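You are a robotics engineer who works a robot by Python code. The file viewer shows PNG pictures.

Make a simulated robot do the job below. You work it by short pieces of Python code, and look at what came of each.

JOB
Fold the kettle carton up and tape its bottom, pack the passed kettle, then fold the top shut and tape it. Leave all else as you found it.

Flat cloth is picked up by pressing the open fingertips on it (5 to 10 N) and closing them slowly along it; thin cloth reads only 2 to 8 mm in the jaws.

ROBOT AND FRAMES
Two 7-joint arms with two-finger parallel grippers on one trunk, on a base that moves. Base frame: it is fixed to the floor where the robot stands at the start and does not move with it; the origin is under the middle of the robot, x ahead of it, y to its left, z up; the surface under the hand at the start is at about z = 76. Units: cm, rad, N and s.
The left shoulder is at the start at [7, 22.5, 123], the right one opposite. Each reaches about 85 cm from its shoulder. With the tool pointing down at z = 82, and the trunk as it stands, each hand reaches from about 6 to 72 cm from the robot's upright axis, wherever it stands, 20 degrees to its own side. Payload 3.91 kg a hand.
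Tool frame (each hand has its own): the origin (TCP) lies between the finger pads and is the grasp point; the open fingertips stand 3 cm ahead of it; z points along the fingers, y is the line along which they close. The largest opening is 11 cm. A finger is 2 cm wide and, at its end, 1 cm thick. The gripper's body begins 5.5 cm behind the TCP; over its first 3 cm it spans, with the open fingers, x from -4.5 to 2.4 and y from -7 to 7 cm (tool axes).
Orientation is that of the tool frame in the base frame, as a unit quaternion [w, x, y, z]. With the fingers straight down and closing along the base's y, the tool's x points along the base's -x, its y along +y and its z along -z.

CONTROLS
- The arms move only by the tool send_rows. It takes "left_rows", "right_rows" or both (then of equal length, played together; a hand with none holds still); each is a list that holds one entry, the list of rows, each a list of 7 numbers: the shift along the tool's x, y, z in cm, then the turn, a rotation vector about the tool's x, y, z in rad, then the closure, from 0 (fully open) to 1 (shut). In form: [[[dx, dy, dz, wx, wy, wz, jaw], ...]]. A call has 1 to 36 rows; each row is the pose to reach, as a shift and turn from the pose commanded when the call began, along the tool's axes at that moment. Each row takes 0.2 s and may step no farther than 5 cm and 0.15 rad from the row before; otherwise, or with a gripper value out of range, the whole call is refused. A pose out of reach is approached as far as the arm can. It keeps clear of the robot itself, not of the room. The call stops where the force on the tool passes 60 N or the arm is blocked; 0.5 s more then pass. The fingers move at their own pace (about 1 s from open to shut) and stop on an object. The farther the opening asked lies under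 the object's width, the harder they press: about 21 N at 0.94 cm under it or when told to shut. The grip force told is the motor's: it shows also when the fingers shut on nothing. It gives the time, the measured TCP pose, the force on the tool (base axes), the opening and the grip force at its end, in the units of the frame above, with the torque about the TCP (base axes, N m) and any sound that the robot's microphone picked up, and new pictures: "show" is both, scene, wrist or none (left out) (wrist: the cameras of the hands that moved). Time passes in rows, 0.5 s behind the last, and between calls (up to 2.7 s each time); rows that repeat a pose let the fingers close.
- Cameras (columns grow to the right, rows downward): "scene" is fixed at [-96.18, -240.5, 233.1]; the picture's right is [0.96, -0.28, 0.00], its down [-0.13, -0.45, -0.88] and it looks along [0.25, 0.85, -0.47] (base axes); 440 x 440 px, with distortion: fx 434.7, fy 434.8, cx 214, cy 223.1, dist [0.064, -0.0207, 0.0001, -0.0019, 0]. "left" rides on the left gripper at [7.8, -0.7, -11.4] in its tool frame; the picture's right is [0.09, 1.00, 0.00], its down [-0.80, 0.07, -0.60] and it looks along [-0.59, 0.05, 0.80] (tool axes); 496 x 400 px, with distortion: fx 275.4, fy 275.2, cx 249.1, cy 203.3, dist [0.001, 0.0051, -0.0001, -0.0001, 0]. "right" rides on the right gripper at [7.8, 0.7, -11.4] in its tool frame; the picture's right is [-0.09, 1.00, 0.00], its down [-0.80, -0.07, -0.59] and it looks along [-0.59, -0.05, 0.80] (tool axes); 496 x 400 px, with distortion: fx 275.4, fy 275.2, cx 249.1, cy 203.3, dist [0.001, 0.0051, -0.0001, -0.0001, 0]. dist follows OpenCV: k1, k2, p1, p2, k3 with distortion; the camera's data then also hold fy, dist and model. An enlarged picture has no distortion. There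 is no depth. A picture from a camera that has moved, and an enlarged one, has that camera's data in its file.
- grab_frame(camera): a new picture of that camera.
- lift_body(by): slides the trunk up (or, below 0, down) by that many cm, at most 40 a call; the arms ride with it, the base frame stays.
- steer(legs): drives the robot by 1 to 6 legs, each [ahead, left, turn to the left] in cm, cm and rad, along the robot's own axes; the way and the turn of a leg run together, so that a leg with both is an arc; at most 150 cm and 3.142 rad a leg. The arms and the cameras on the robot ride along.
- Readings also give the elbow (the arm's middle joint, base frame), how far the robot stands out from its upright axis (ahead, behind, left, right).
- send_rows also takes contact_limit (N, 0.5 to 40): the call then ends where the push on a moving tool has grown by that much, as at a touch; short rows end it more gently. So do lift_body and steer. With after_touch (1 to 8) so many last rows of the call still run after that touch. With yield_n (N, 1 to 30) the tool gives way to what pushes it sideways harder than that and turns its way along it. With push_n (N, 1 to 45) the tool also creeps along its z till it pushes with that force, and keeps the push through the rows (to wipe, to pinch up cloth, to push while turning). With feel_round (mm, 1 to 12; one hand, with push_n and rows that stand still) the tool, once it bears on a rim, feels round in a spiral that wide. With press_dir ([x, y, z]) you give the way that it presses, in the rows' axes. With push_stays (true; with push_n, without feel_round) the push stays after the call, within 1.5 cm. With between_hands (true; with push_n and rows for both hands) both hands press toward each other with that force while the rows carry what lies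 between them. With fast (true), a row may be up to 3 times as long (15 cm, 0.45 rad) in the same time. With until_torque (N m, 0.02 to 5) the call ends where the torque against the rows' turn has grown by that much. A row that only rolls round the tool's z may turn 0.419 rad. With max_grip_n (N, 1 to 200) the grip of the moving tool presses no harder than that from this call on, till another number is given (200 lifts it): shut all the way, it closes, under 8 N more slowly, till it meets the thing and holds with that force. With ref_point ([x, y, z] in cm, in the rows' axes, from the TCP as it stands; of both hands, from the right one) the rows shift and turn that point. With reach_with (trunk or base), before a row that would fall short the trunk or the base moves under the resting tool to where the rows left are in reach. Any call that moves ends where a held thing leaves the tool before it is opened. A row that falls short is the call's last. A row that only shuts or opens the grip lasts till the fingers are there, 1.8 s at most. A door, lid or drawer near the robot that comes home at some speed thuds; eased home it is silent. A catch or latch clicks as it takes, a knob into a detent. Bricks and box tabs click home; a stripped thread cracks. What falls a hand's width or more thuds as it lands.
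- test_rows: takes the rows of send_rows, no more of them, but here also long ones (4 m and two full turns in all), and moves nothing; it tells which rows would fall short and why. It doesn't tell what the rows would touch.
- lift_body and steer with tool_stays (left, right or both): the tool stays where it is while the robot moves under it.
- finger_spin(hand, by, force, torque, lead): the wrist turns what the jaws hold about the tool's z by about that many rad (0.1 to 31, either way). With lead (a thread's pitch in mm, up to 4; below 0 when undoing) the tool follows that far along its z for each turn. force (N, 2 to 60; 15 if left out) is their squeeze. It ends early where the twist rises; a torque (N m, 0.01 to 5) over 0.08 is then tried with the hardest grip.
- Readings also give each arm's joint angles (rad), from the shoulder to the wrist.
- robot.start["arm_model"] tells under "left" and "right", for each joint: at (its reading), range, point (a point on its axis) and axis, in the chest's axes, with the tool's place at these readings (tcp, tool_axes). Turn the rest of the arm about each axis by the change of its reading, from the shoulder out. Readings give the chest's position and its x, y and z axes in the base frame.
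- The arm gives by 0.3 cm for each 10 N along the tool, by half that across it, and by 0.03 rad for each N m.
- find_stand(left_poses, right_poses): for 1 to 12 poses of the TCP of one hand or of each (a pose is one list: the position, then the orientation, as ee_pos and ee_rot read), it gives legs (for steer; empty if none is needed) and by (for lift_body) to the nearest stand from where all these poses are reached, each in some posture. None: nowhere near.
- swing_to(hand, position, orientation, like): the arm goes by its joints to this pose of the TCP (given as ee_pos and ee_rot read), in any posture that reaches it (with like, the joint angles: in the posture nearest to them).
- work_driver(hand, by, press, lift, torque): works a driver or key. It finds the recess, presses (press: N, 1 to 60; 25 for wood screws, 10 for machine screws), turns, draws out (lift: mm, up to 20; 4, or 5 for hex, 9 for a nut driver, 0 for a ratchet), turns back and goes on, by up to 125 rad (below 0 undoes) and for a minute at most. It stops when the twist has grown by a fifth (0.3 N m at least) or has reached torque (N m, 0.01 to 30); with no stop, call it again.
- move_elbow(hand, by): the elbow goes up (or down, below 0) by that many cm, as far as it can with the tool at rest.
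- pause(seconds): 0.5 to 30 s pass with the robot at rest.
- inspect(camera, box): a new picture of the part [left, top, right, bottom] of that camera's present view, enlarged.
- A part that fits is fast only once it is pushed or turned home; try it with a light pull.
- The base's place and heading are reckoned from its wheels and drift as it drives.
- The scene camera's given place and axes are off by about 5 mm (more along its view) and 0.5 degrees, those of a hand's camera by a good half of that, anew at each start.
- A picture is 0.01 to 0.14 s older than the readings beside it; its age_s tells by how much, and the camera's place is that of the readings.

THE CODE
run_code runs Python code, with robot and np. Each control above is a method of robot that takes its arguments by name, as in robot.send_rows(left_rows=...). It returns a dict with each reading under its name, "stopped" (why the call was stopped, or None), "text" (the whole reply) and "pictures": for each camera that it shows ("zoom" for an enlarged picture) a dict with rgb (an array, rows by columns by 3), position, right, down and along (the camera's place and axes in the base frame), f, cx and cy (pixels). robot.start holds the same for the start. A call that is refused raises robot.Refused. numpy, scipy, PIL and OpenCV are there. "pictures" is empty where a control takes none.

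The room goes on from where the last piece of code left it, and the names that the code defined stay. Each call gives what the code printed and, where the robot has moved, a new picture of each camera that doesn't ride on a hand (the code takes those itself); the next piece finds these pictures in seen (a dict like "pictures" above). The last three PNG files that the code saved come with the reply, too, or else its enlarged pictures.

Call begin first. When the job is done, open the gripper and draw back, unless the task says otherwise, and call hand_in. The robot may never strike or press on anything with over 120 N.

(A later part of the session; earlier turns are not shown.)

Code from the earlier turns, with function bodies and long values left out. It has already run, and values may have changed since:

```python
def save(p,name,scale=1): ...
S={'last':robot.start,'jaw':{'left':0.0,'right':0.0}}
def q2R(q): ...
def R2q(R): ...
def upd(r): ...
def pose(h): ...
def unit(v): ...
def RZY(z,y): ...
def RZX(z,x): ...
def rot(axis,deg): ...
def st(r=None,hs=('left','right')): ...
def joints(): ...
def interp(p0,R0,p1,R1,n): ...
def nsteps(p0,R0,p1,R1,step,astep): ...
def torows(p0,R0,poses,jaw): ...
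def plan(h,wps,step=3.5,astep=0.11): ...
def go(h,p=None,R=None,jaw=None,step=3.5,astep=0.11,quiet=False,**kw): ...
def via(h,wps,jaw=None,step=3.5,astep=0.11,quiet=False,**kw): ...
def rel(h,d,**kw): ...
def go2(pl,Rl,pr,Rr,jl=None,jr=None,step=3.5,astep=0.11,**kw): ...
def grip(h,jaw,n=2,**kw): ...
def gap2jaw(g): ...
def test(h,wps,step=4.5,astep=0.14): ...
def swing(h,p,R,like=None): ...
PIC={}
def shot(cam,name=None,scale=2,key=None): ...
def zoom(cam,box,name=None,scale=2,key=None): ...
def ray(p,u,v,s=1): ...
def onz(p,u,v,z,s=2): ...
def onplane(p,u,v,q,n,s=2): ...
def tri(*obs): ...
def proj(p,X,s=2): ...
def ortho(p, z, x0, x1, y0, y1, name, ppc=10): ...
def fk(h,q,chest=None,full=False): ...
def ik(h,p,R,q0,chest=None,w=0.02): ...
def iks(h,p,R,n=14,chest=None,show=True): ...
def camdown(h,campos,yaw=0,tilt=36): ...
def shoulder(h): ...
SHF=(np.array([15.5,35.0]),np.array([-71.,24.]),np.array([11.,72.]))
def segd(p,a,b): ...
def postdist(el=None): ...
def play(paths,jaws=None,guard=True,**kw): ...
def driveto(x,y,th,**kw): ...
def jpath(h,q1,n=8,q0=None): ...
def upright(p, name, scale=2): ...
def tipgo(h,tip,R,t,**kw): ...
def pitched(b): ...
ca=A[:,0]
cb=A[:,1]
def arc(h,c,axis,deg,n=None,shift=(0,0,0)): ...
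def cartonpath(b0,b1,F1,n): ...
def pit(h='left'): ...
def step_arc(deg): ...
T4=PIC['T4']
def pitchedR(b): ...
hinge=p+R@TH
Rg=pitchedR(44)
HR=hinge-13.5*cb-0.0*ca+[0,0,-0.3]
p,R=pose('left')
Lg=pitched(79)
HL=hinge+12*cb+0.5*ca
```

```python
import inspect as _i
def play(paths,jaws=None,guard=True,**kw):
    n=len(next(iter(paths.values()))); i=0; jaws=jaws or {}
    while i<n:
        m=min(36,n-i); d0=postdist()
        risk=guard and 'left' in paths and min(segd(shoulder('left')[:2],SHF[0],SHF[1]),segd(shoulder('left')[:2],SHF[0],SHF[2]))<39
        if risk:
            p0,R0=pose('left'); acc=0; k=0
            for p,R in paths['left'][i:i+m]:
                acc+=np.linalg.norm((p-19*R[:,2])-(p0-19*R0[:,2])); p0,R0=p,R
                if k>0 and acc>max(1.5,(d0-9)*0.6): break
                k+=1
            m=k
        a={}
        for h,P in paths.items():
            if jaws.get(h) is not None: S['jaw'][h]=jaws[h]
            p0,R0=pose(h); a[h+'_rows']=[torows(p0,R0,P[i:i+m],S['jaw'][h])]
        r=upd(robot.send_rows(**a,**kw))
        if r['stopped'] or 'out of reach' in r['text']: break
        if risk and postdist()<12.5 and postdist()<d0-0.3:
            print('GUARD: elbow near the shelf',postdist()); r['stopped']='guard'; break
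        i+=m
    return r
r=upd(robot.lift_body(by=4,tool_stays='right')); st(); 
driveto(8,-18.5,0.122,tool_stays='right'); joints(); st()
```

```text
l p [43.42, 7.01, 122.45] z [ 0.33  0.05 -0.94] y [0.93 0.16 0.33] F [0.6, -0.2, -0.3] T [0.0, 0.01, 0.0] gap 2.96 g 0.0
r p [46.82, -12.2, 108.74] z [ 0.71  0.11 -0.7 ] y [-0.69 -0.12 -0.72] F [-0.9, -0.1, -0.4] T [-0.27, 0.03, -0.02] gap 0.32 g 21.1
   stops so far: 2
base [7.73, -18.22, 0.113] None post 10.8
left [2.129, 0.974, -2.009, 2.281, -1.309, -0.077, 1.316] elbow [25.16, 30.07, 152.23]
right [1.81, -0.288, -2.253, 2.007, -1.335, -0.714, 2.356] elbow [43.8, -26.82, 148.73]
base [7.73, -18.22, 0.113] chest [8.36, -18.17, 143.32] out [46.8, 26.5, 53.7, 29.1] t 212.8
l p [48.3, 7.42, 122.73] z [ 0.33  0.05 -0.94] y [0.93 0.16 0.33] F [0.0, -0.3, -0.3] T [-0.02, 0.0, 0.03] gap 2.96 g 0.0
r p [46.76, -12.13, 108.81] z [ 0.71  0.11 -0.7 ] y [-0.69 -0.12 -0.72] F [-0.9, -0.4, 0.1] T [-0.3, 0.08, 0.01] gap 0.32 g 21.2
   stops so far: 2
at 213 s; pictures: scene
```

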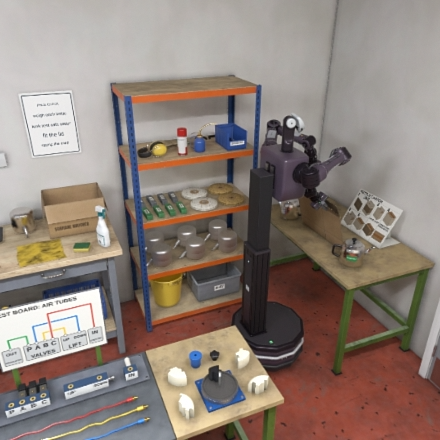

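```python
pts=[onplane(T4,*uv,hinge-23*cb,cb) for uv in[(441,155),(452,163),(536,229)]]
for X in pts: print(X,(X-hinge)@ca)
foot=onz(T4,441,155,76); print('foot',foot,(foot-hinge)@ca,(foot-hinge)@cb)
footc=hinge+ca*((foot-hinge)@ca); footc[2]=76
st(play({'right':arc('right',footc,cb,15,8)}),('right',))
driveto(17,-15,0.118,tool_stays='right'); joints(); st()
shot('left','a.png',key='T6')
zoom('scene',[280,165,380,265],'c.png')
```

```text
[ 61.56 -19.48  79.62] 9.080408155374602
[ 60.17 -19.71  83.61] 7.677998061630874
[ 53.34 -20.86 104.47] 0.7517361880139883
foot [ 61.84 -18.69  76.  ] 9.49291292913707 -22.27364817230463
r p [55.79, -10.66, 111.31] z [ 0.51  0.08 -0.86] y [-0.85 -0.15 -0.51] F [0.6, 0.2, -2.4] T [-0.28, 0.01, 0.0] gap 0.32 g 21.0
   right joints allow a turn about the tool's z of: [1.571, -1.745] | stops so far: 2
base [17.46, -15.55, 0.125] None post 17.6
left [2.126, 0.976, -2.012, 2.283, -1.307, -0.08, 1.316] elbow [34.47, 33.66, 152.35]
right [1.923, -0.016, -2.147, 2.117, -1.145, -0.459, 2.042] elbow [55.2, -31.04, 152.66]
base [17.46, -15.55, 0.125] chest [17.85, -15.12, 143.41] out [47.0, 26.5, 53.7, 28.8] t 218.1
l p [57.82, 10.78, 122.64] z [ 0.33  0.05 -0.94] y [0.93 0.16 0.33] F [-0.1, 0.2, 0.4] T [0.02, 0.0, -0.03] gap 2.96 g 0.1
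r p [56.08, -10.83, 111.27] z [ 0.5   0.08 -0.86] y [-0.85 -0.15 -0.51] F [0.1, 0.0, -1.7] T [-0.28, 0.03, 0.0] gap 0.32 g 20.7
   stops so far: 2
at 218 s; pictures: scene, a.png, c.png
```

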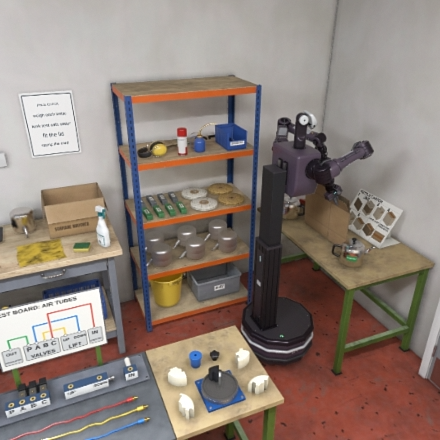

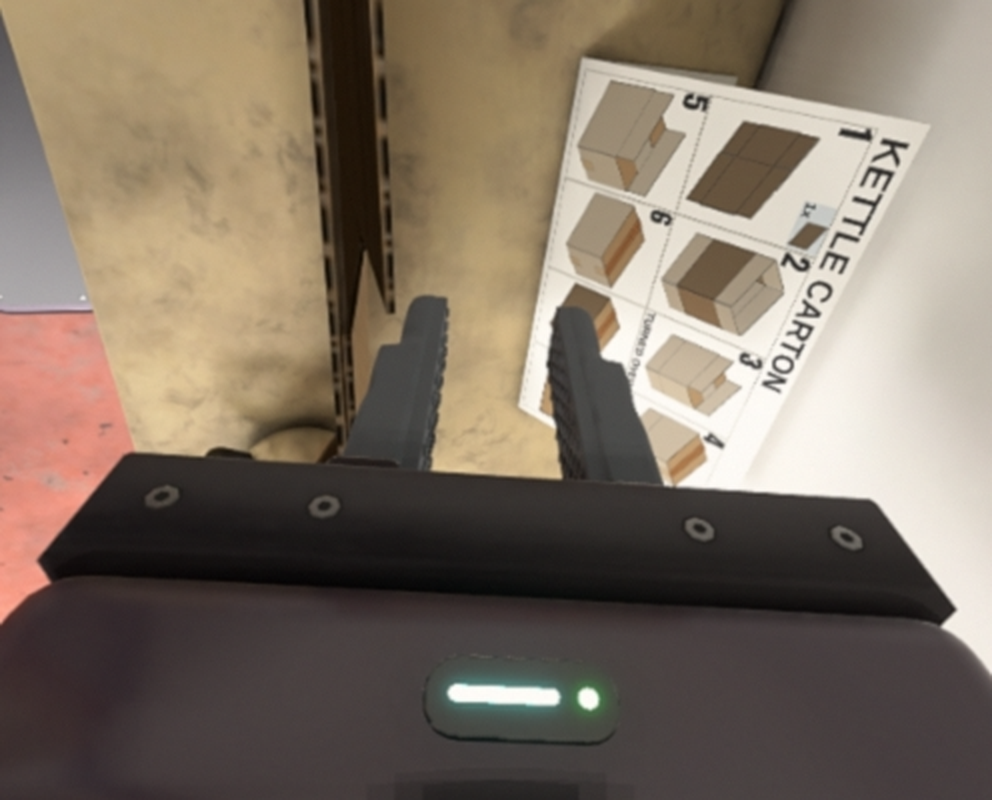

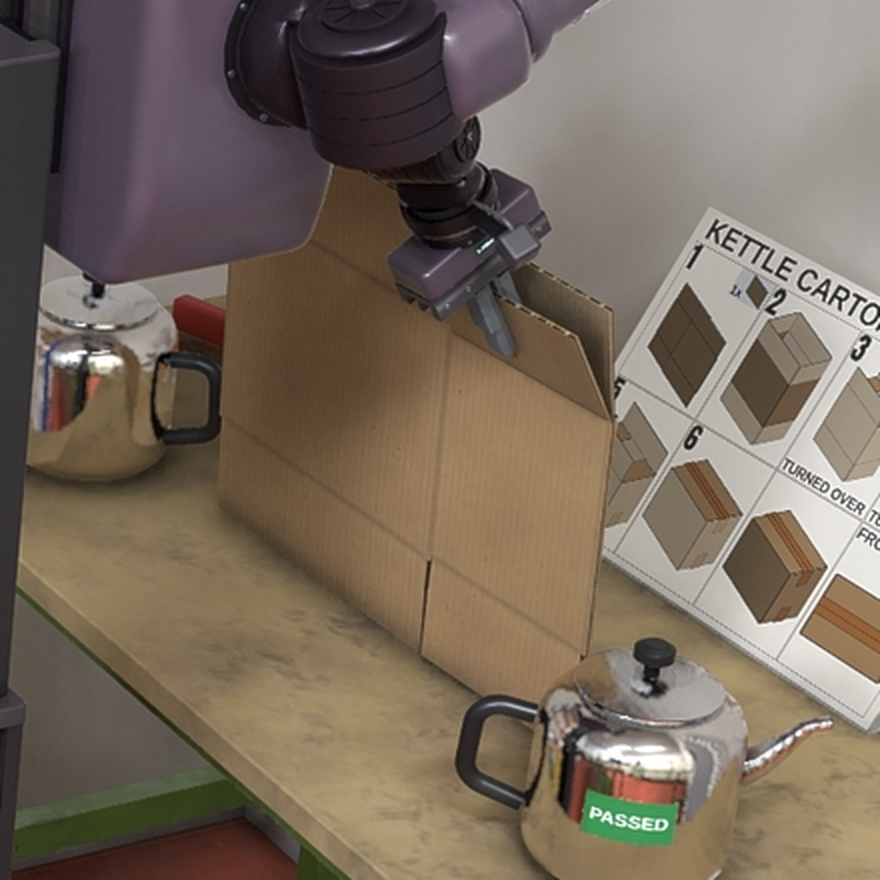

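```python
go('left',[56.5,13,120.5],pitched(92),jaw=gap2jaw(2.0)); joints(); print(postdist())
T7=shot('left','a.png',key='T7')
T6=PIC['T6']
print(onz(T6,392,313,115.1),onz(T6,377,5,115.1),onz(T6,311,5,115.0))
```

```text
l p [56.41, 12.89, 120.49] z [-0.03 -0.01 -1.  ] y [ 0.99  0.17 -0.03] F [-0.4, 0.5, 0.4] T [-0.01, -0.01, 0.0] gap 1.97 g 0.0
   left joints allow a turn about the tool's z of: [4.189, -1.92] | stops so far: 2
left [2.145, 0.89, -2.14, 2.047, -1.328, 0.288, 1.133] elbow [36.19, 32.0, 153.43]
right [1.923, -0.016, -2.145, 2.117, -1.145, -0.457, 2.042] elbow [55.06, -31.19, 152.46]
base [17.45, -15.56, 0.125] chest [17.9, -15.09, 143.37] out [48.3, 26.5, 52.6, 28.8] t 220.6
19.239937758546755
[ 56.95   8.82 115.1 ] [ 55.27  17.69 115.1 ] [ 53.65  17.27 115.  ]
at 221 s; pictures: scene, a.png
```

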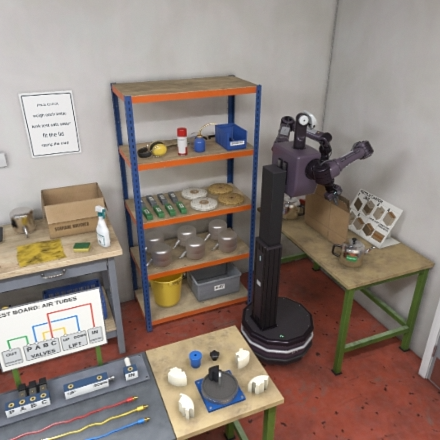

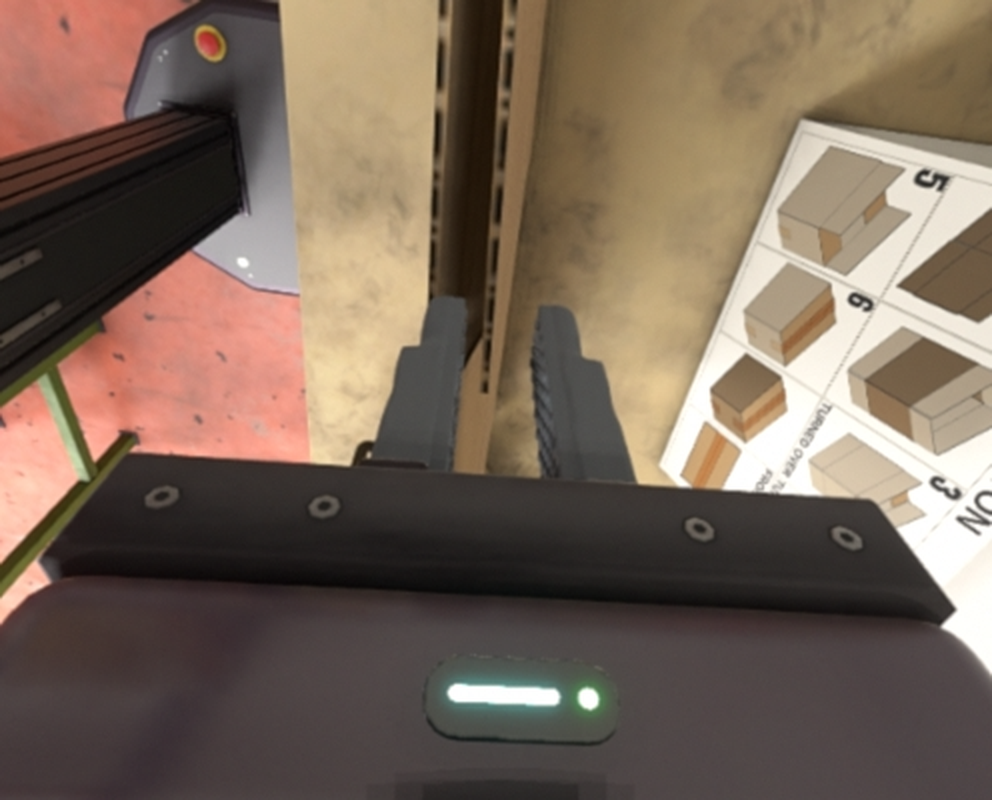

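```python
rel('right',[0,0,-0.3],quiet=True)
Lg=pitched(90)
go('left',[56.45,12.9,118.8],Lg,jaw=gap2jaw(1.5),step=0.6)
shot('left','a.png',key='T8')
r=go('left',[56.45,12.9,116.9],step=0.3,contact_limit=5)
shot('left','b.png')
```

```text
l p [56.41, 12.86, 118.85] z [-0.  0. -1.] y [ 0.99  0.16 -0.  ] F [-0.7, 0.6, 0.0] T [-0.01, -0.01, 0.01] gap 1.46 g 0.2
   left joints allow a turn about the tool's z of: [4.189, -1.92] | stops so far: 2
l p [56.68, 13.03, 117.94] z [-0.01  0.   -1.  ] y [ 0.99  0.16 -0.01] F [-0.2, -0.5, 1.0] T [-0.02, -0.01, -0.01] gap 1.45 g 0.0
  STOPPED: stopped in row 6 (left hand): the force on the tool changed by as much as was asked; the commanded pose now lies on the row's line, as far along as the tool got
   left joints allow a turn about the tool's z of: [4.189, -1.92] | stops so far: 2 | stopped in row 6 (left hand): the force on the tool changed by as much as was asked; the commanded pose now lies on the row's line, as far along as the tool got
at 224 s; pictures: scene, a.png, b.png
```

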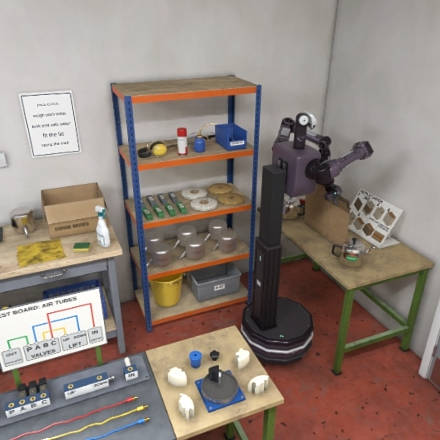

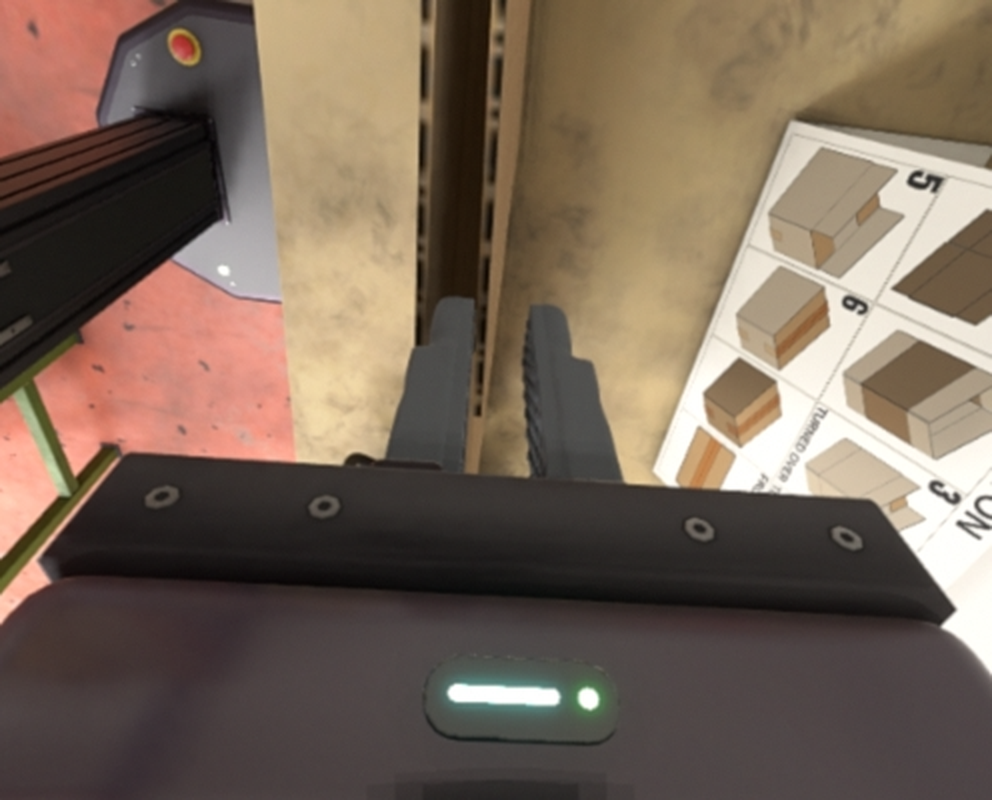

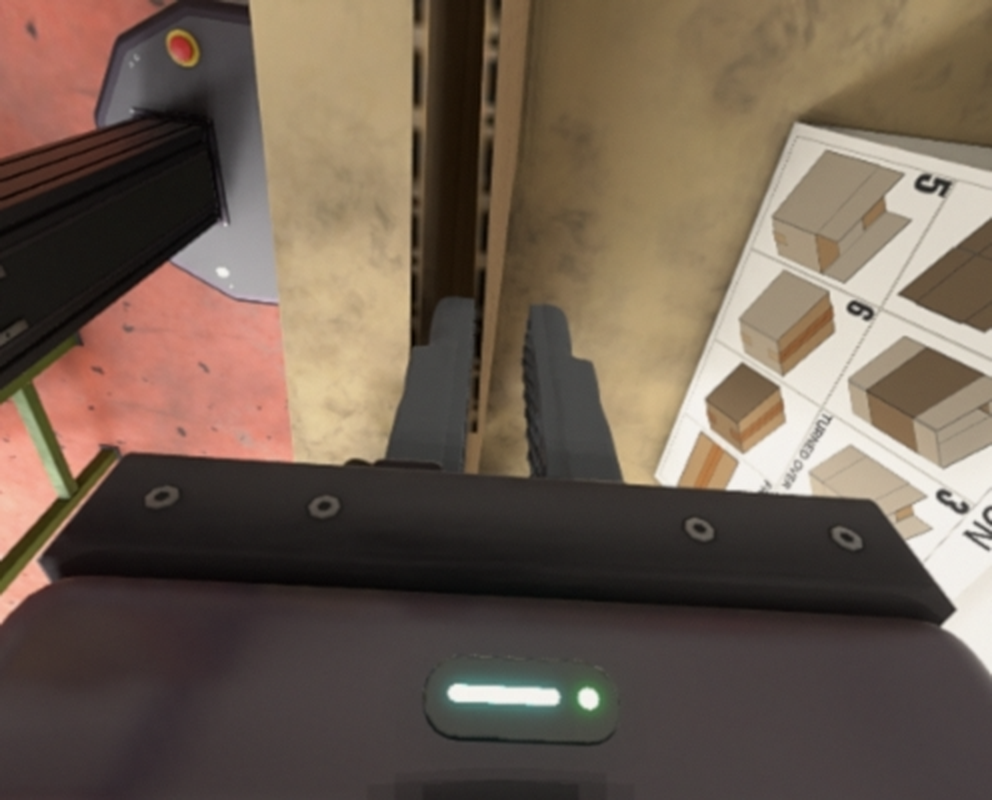

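```python
rel('left',[0,0,0.5],quiet=True)
rel('left',-0.33*ca,quiet=True)
zoom('left',[185,100,305,200],'a.png')
r=rel('left',[0,0,-2.2],step=0.3,contact_limit=6)
shot('left','b.png')
```

```text
l p [56.28, 12.91, 116.19] z [-0.  0. -1.] y [ 0.99  0.16 -0.  ] F [0.1, 0.4, 1.2] T [0.0, 0.03, 0.01] gap 1.45 g 0.1
   left joints allow a turn about the tool's z of: [4.189, -1.92] | stops so far: 2
at 227 s; pictures: scene, a.png, b.png
```

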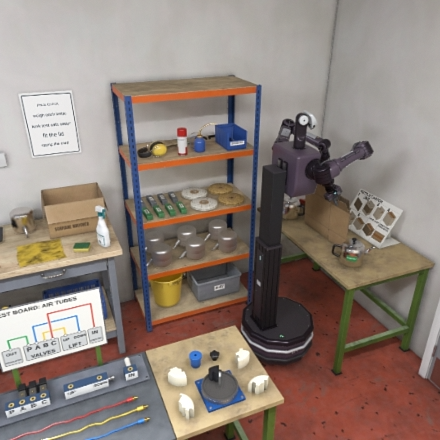

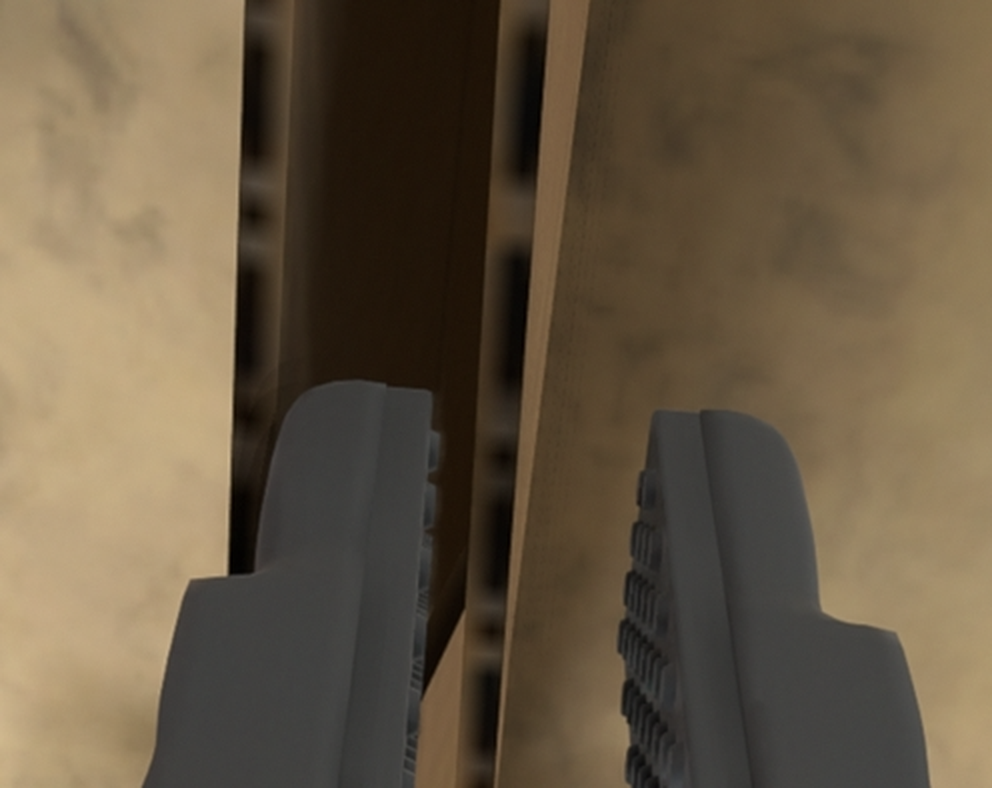

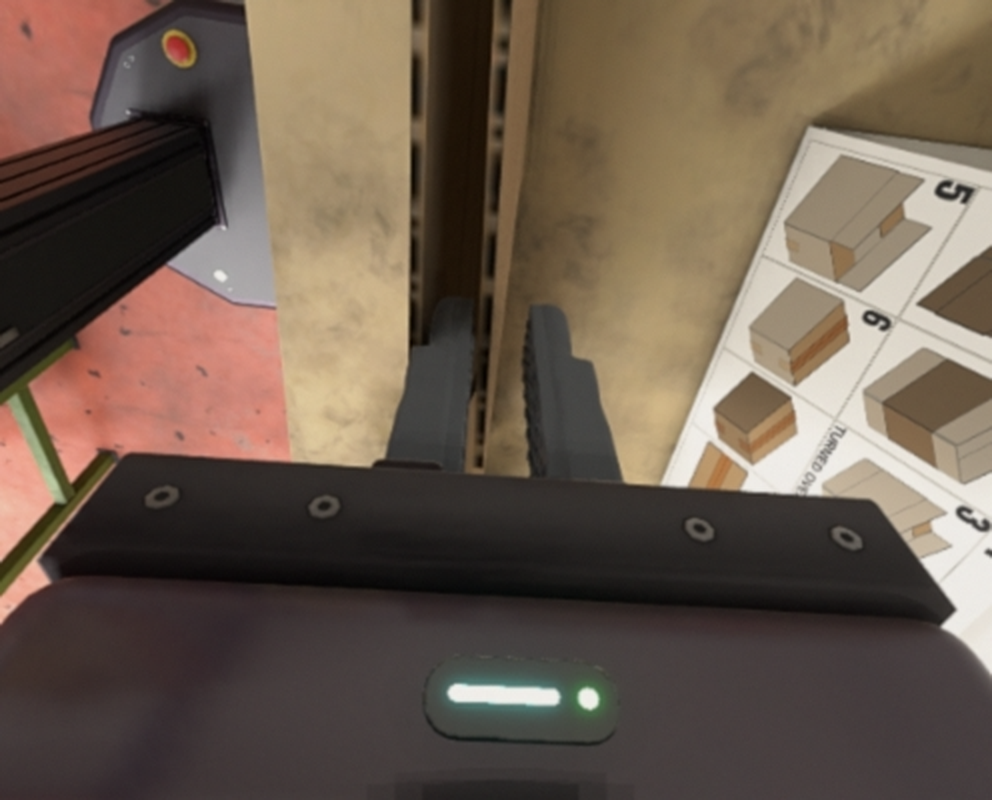

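```python
r=rel('left',[0,0,-4.0],step=0.4,contact_limit=8)
shot('left','a.png')
grip('left',1.0,n=4); st()
shot('left','b.png')
```

```text
l p [56.2, 12.92, 112.18] z [-0.  0. -1.] y [ 0.99  0.16 -0.  ] F [0.2, -0.3, 2.6] T [0.02, -0.05, 0.03] gap 1.44 g 0.0
   left joints allow a turn about the tool's z of: [4.189, -1.92] | stops so far: 2
l p [56.15, 12.93, 112.14] z [-0.  0. -1.] y [ 0.99  0.17 -0.  ] F [1.0, -1.8, -0.9] T [0.07, -0.02, 0.19] gap 0.29 g 20.8
   left joints allow a turn about the tool's z of: [4.189, -1.92] | stops so far: 2
l p [56.15, 12.93, 112.14] z [-0.  0. -1.] y [ 0.99  0.17 -0.  ] F [1.0, -1.8, -0.9] T [0.07, -0.02, 0.19] gap 0.29 g 20.8
r p [55.79, -10.75, 111.07] z [ 0.51  0.07 -0.86] y [-0.85 -0.15 -0.51] F [-0.9, 2.1, -1.2] T [-0.36, 0.01, -0.04] gap 0.32 g 20.6
   left joints allow a turn about the tool's z of: [4.189, -1.92] | stops so far: 2
at 231 s; pictures: scene, a.png, b.png
```

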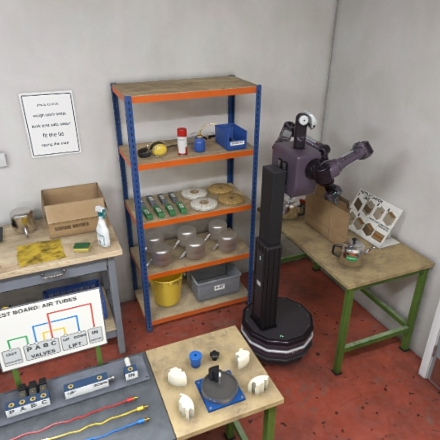

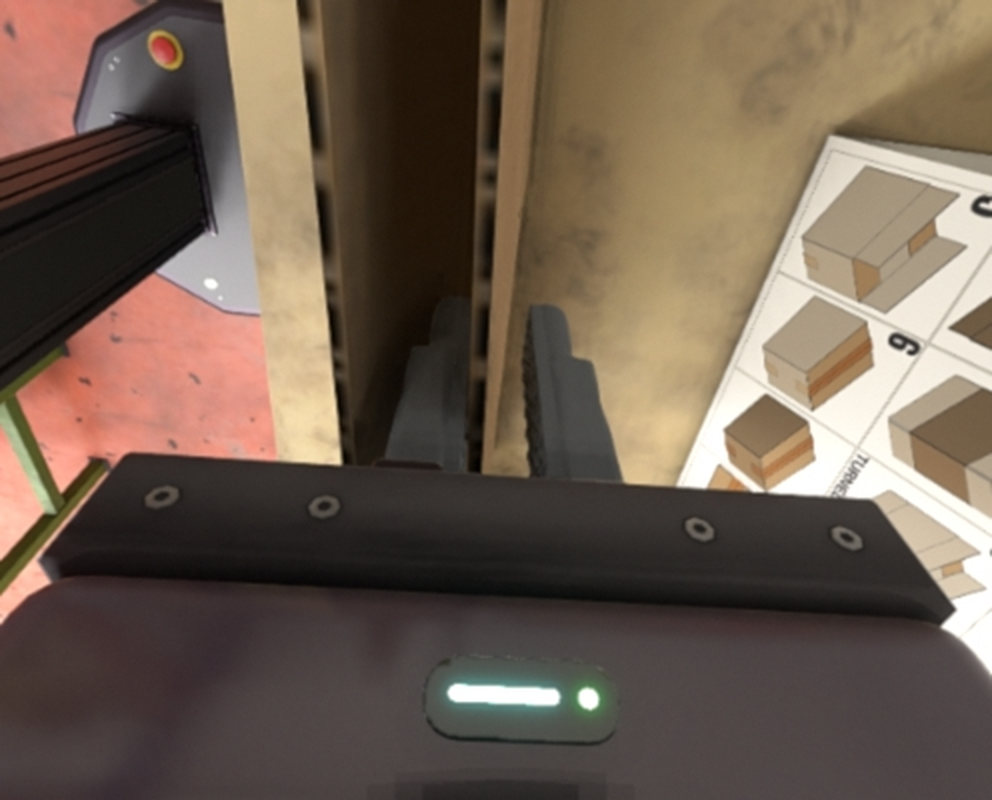

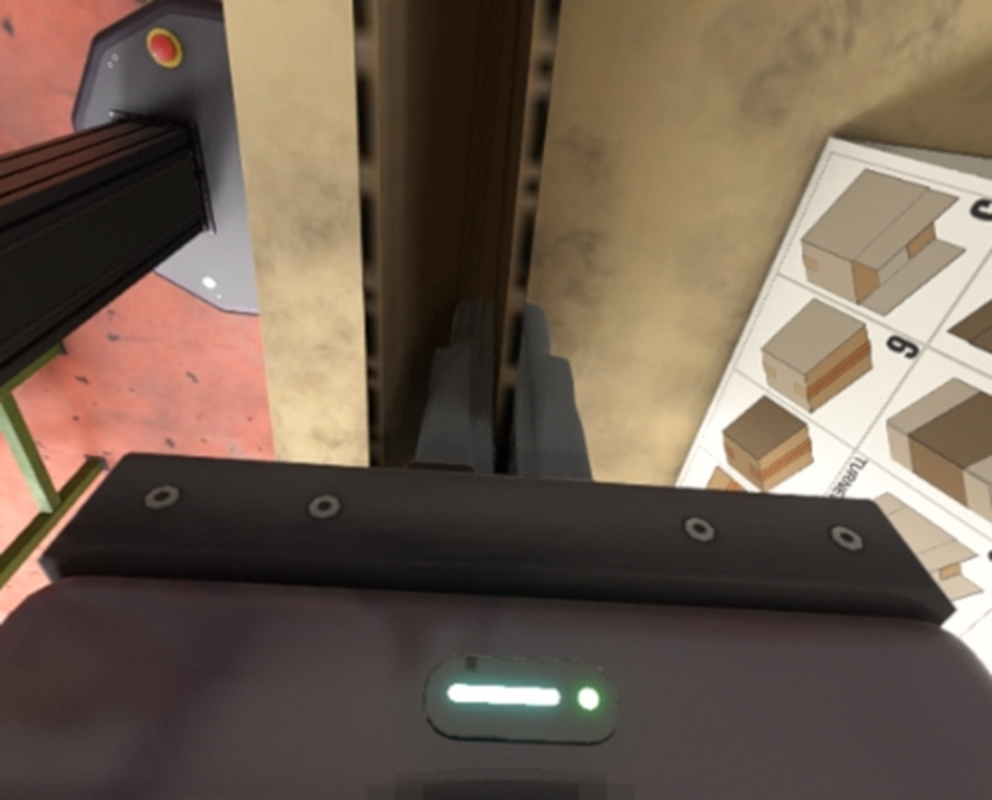

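```python
Z=np.array([0,0,1.0])
pL0,RL0=pose('left'); pR0,RR0=pose('right')
D0=np.array([56.95,8.5,106.3]); w0=rot(Z,-2.3)@(-cb); Lw=28.8; Ww=17.5
C0=D0+Lw*w0; A0=D0+Ww*cb; M0=(A0+C0)/2; print(M0)
M1=np.array([58.5,2,M0[2]+0.5])
def openpose(dth,frac=0.7):
    al=frac*dth; Ra=rot(Z,al); w=rot(Z,al-dth)@w0
    M=M0+(M1-M0)*min(1,dth/20)
    D=M-(Lw*w+Ra@(Ww*cb))/2; C=D+Lw*w
    return (D+Ra@(pL0-D0),Ra@RL0),(C+Ra@(pR0-C0),Ra@RR0)
def rows2(PL,PR):
    a,A_=pose('left'); b,B_=pose('right')
    return dict(left_rows=[torows(a,A_,PL,S['jaw']['left'])],right_rows=[torows(b,B_,PR,S['jaw']['right'])])
Q=[openpose(d) for d in range(6,121,6)]
print(robot.test_rows(**rows2([q[0] for q in Q],[q[1] for q in Q]))['text'])
print(Q[14][0][0],Q[14][1][0])
cur=0
def opento(d,n=None):
    global cur
    n=n or max(2,int(abs(d-cur)/2.5)); Q=[openpose(cur+(d-cur)*i/n) for i in range(1,n+1)]; Q+=[Q[-1]]*3
    r=play({'left':[q[0] for q in Q],'right':[q[1] for q in Q]}); cur=d
    print(d,'L',r['left_ft_force'],r['left_torque'],r['left_finger_gap'],'R',r['right_ft_force'],r['right_torque'],r['right_finger_gap'],r['stopped'],'out of reach' in r['text'],'post %.0f'%postdist())
for d in(10,20,30): opento(d)
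shot('left','a.png'); shot('right','b.png')
zoom('scene',[280,165,380,265],'c.png')
```

```text
[ 57.32   2.84 106.3 ]
every row is in reach
[ 67.39  14.24 112.64] [ 51.51 -14.24 111.57]
10 L [-1.3, -0.4, -0.3] [-0.01, 0.05, 0.07] 0.29 R [1.2, 0.5, -2.3] [-0.19, 0.01, -0.26] 0.32 None False post 21
20 L [-1.1, -2.5, -0.6] [-0.03, 0.13, -0.03] 0.29 R [0.9, 2.4, -1.5] [-0.17, -0.06, -0.24] 0.32 None False post 22
30 L [-1.1, 2.4, -0.3] [0.0, 0.09, -0.12] 0.29 R [1.4, -1.4, -2.1] [-0.23, -0.09, -0.38] 0.32 None False post 22
at 236 s; pictures: scene, a.png, b.png, c.png
```

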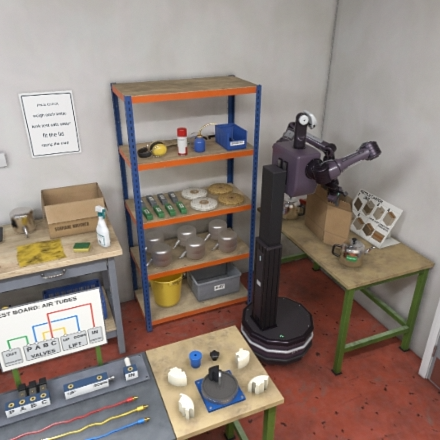

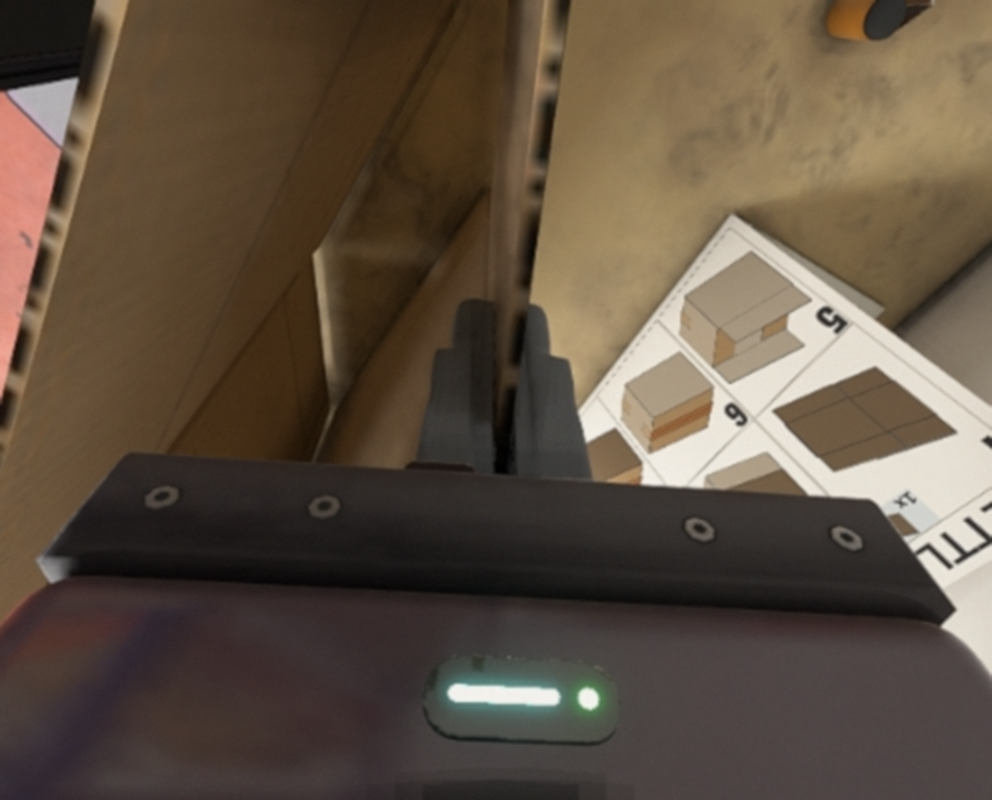

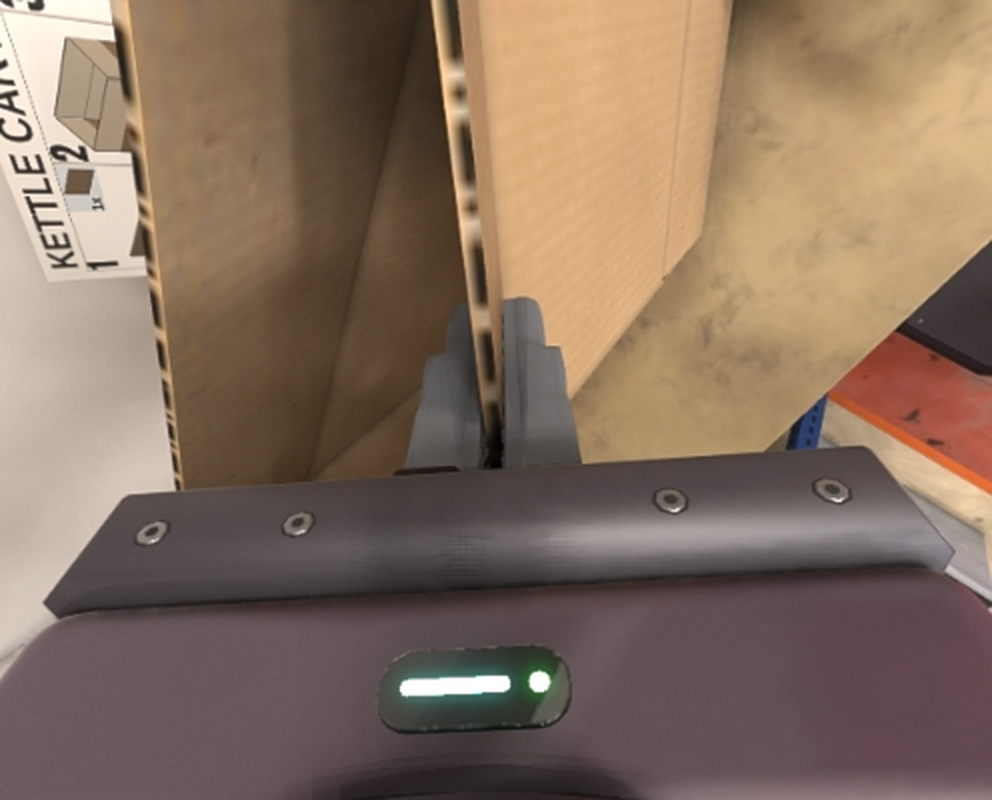

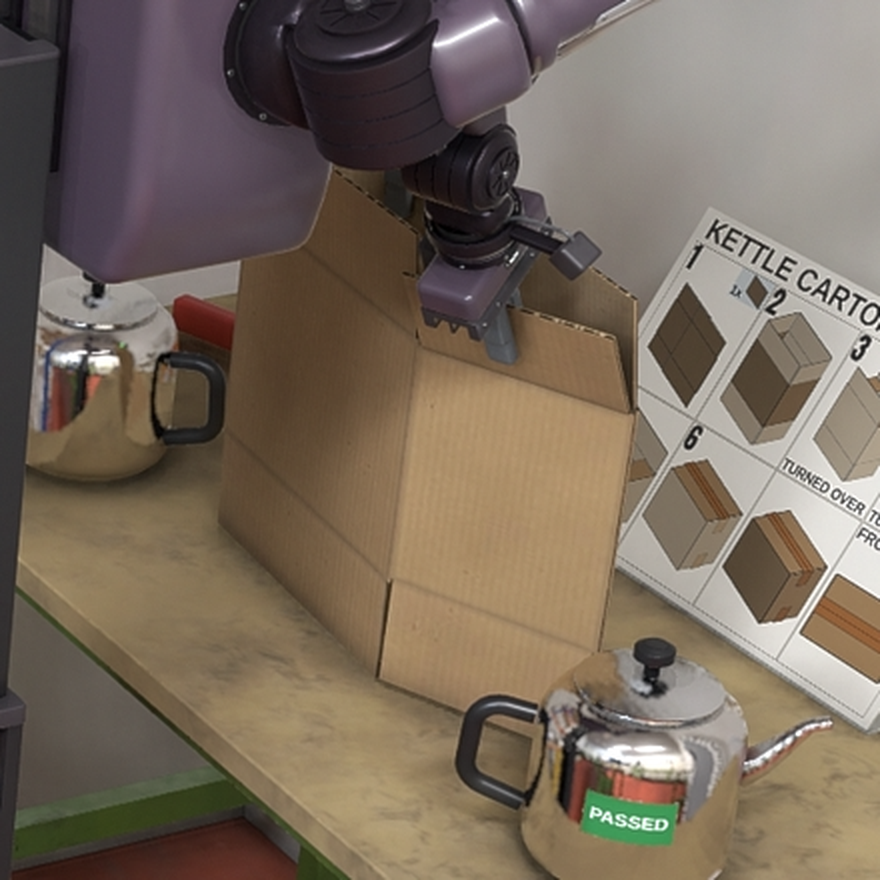

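```python
def gq(d):
    r=S['last']; w=rot(Z,0.7*d-d)@w0; t=np.cross(w,Z)
    return round(float((np.array(r['right_ft_force'])-np.array(r['left_ft_force']))@t)/2*0.288,2)
for d in(45,60,75,88,100,110,100,88,80): opento(d); print('   Q',gq(d))
shot('left','a.png'); shot('right','b.png')
zoom('scene',[280,165,380,265],'c.png')
```

```text
45 L [-1.0, 5.0, -0.7] [0.13, -0.12, -0.32] 0.29 R [1.7, -4.4, -1.2] [-0.18, 0.13, -0.5] 0.33 None False post 23
   Q -0.53
60 L [-1.1, 5.7, -0.4] [0.25, -0.13, -0.41] 0.33 R [1.7, -4.7, -0.8] [-0.23, 0.09, -0.51] 0.34 None False post 23
   Q -0.67
75 L [-1.4, 5.8, -0.2] [0.26, -0.04, -0.38] 0.37 R [0.2, -5.7, -1.8] [-0.41, 0.1, -0.56] 0.39 None False post 24
   Q -0.66
88 L [1.0, 7.0, -0.2] [0.48, -0.01, -0.38] 0.44 R [-1.1, -7.0, -1.6] [-0.45, 0.0, -0.56] 0.42 None False post 24
   Q -0.37
100 L [1.2, 8.3, 0.2] [0.54, -0.02, -0.44] 0.45 R [-1.9, -8.3, -2.1] [-0.52, 0.06, -0.55] 0.4 None False post 24
   Q -0.51
110 L [1.9, 9.2, 0.2] [0.58, 0.12, -0.43] 0.49 R [-2.2, -9.1, -0.9] [-0.65, -0.13, -0.53] 0.52 None False post 24
   Q -0.61
100 L [3.3, 8.9, -1.0] [0.63, -0.2, -0.41] 0.44 R [-3.7, -9.9, -0.9] [-0.67, 0.19, -0.41] 0.41 None False post 24
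   Q -0.11
88 L [3.1, 12.0, -0.9] [0.6, -0.48, -0.44] 0.41 R [-3.1, -10.9, -1.3] [-0.57, 0.47, -0.39] 0.4 None False post 24
   Q -0.24
80 L [2.9, 10.6, -1.6] [0.42, -0.61, -0.45] 0.41 R [-2.6, -10.2, -0.7] [-0.45, 0.61, -0.27] 0.4 None False post 24
   Q -0.1
at 250 s; pictures: scene, a.png, b.png, c.png
```

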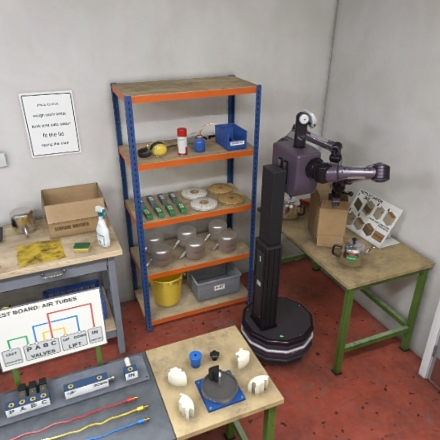

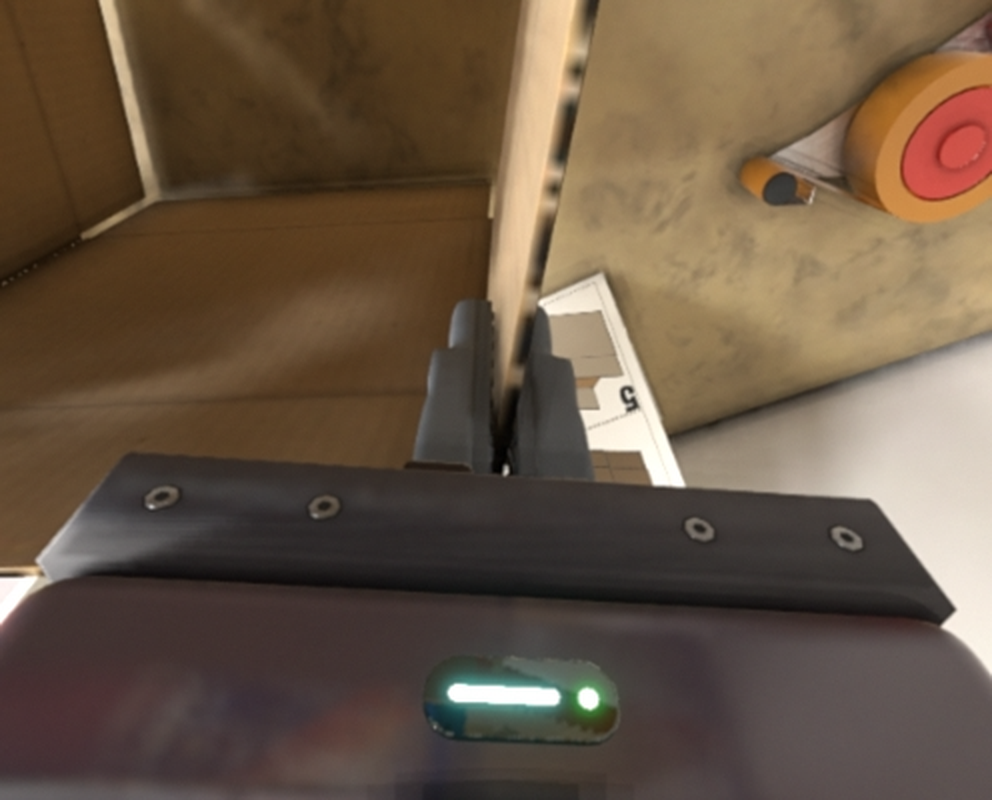

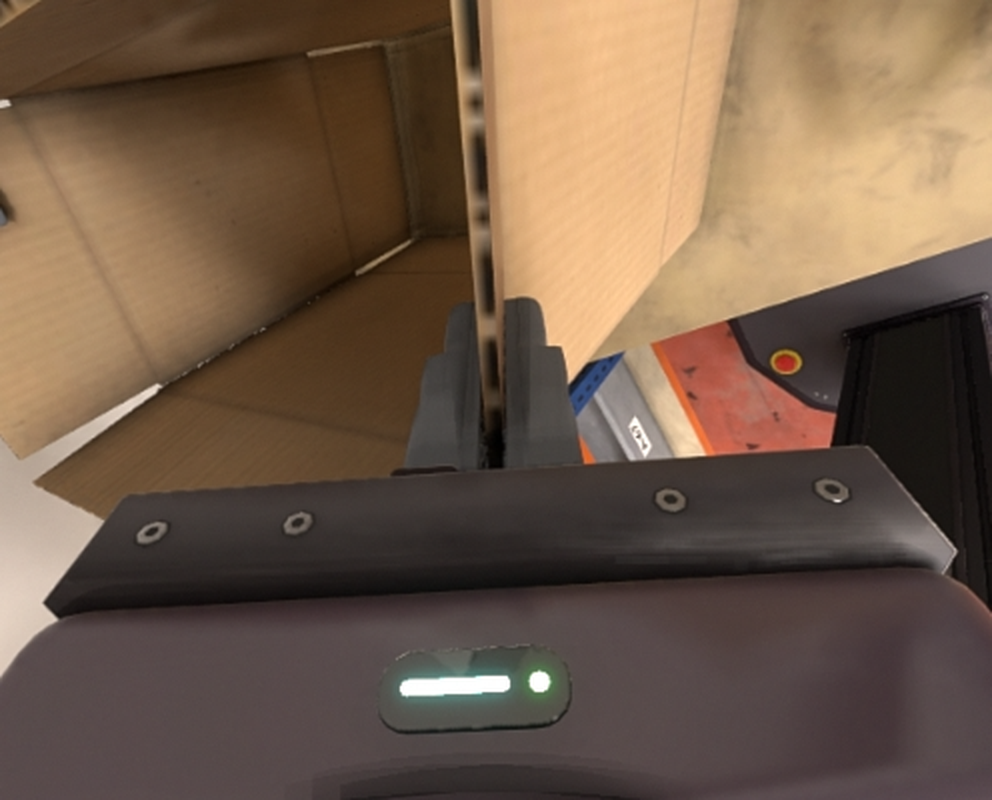

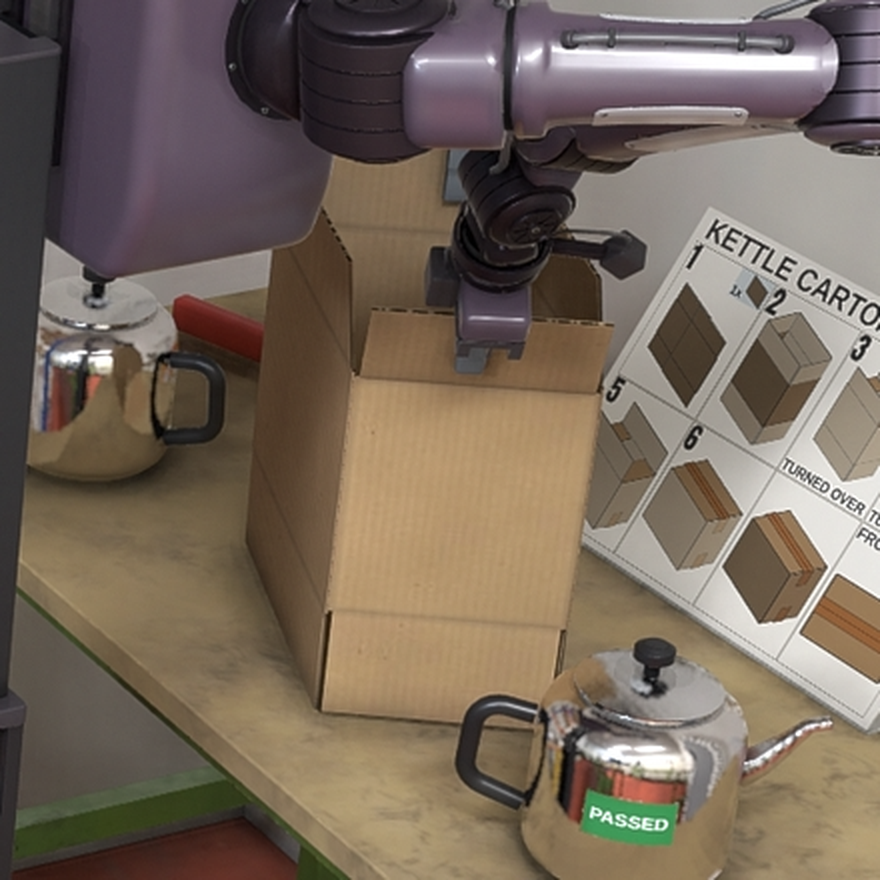

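```python
EXT=0.0
_op=openpose
def openpose(dth,frac=0.7):
    (a,A_),(b,B_)=_op(dth,frac); w=rot(Z,frac*dth-dth)@w0
    return (a-w*EXT/2,A_),(b+w*EXT/2,B_)
for EXT in(0.5,0.9): opento(80); print('   Q',gq(80))
opento(88); print('   Q',gq(88))
PL=shot('left','a.png',key='O1'); PR=shot('right','b.png',key='O2')
ortho(PL,76.3,40,80,-20,25,'c.png',16)
```

```text
80 L [3.0, 8.9, -0.8] [0.25, -0.7, -0.43] 0.4 R [-2.7, -8.3, -1.5] [-0.27, 0.69, -0.17] 0.38 None False post 24
   Q 0.07
80 L [0.7, 5.7, -0.2] [0.12, -0.59, -0.34] 0.32 R [-1.0, -5.1, -0.2] [-0.13, 0.59, -0.09] 0.31 None False post 24
   Q -0.21
88 L [-0.4, 1.3, -0.2] [-0.02, -0.34, -0.44] 0.32 R [-0.1, -1.0, -0.9] [0.0, 0.58, 0.1] 0.3 None False post 24
   Q -0.15
at 254 s; pictures: scene, a.png, b.png, c.png
```

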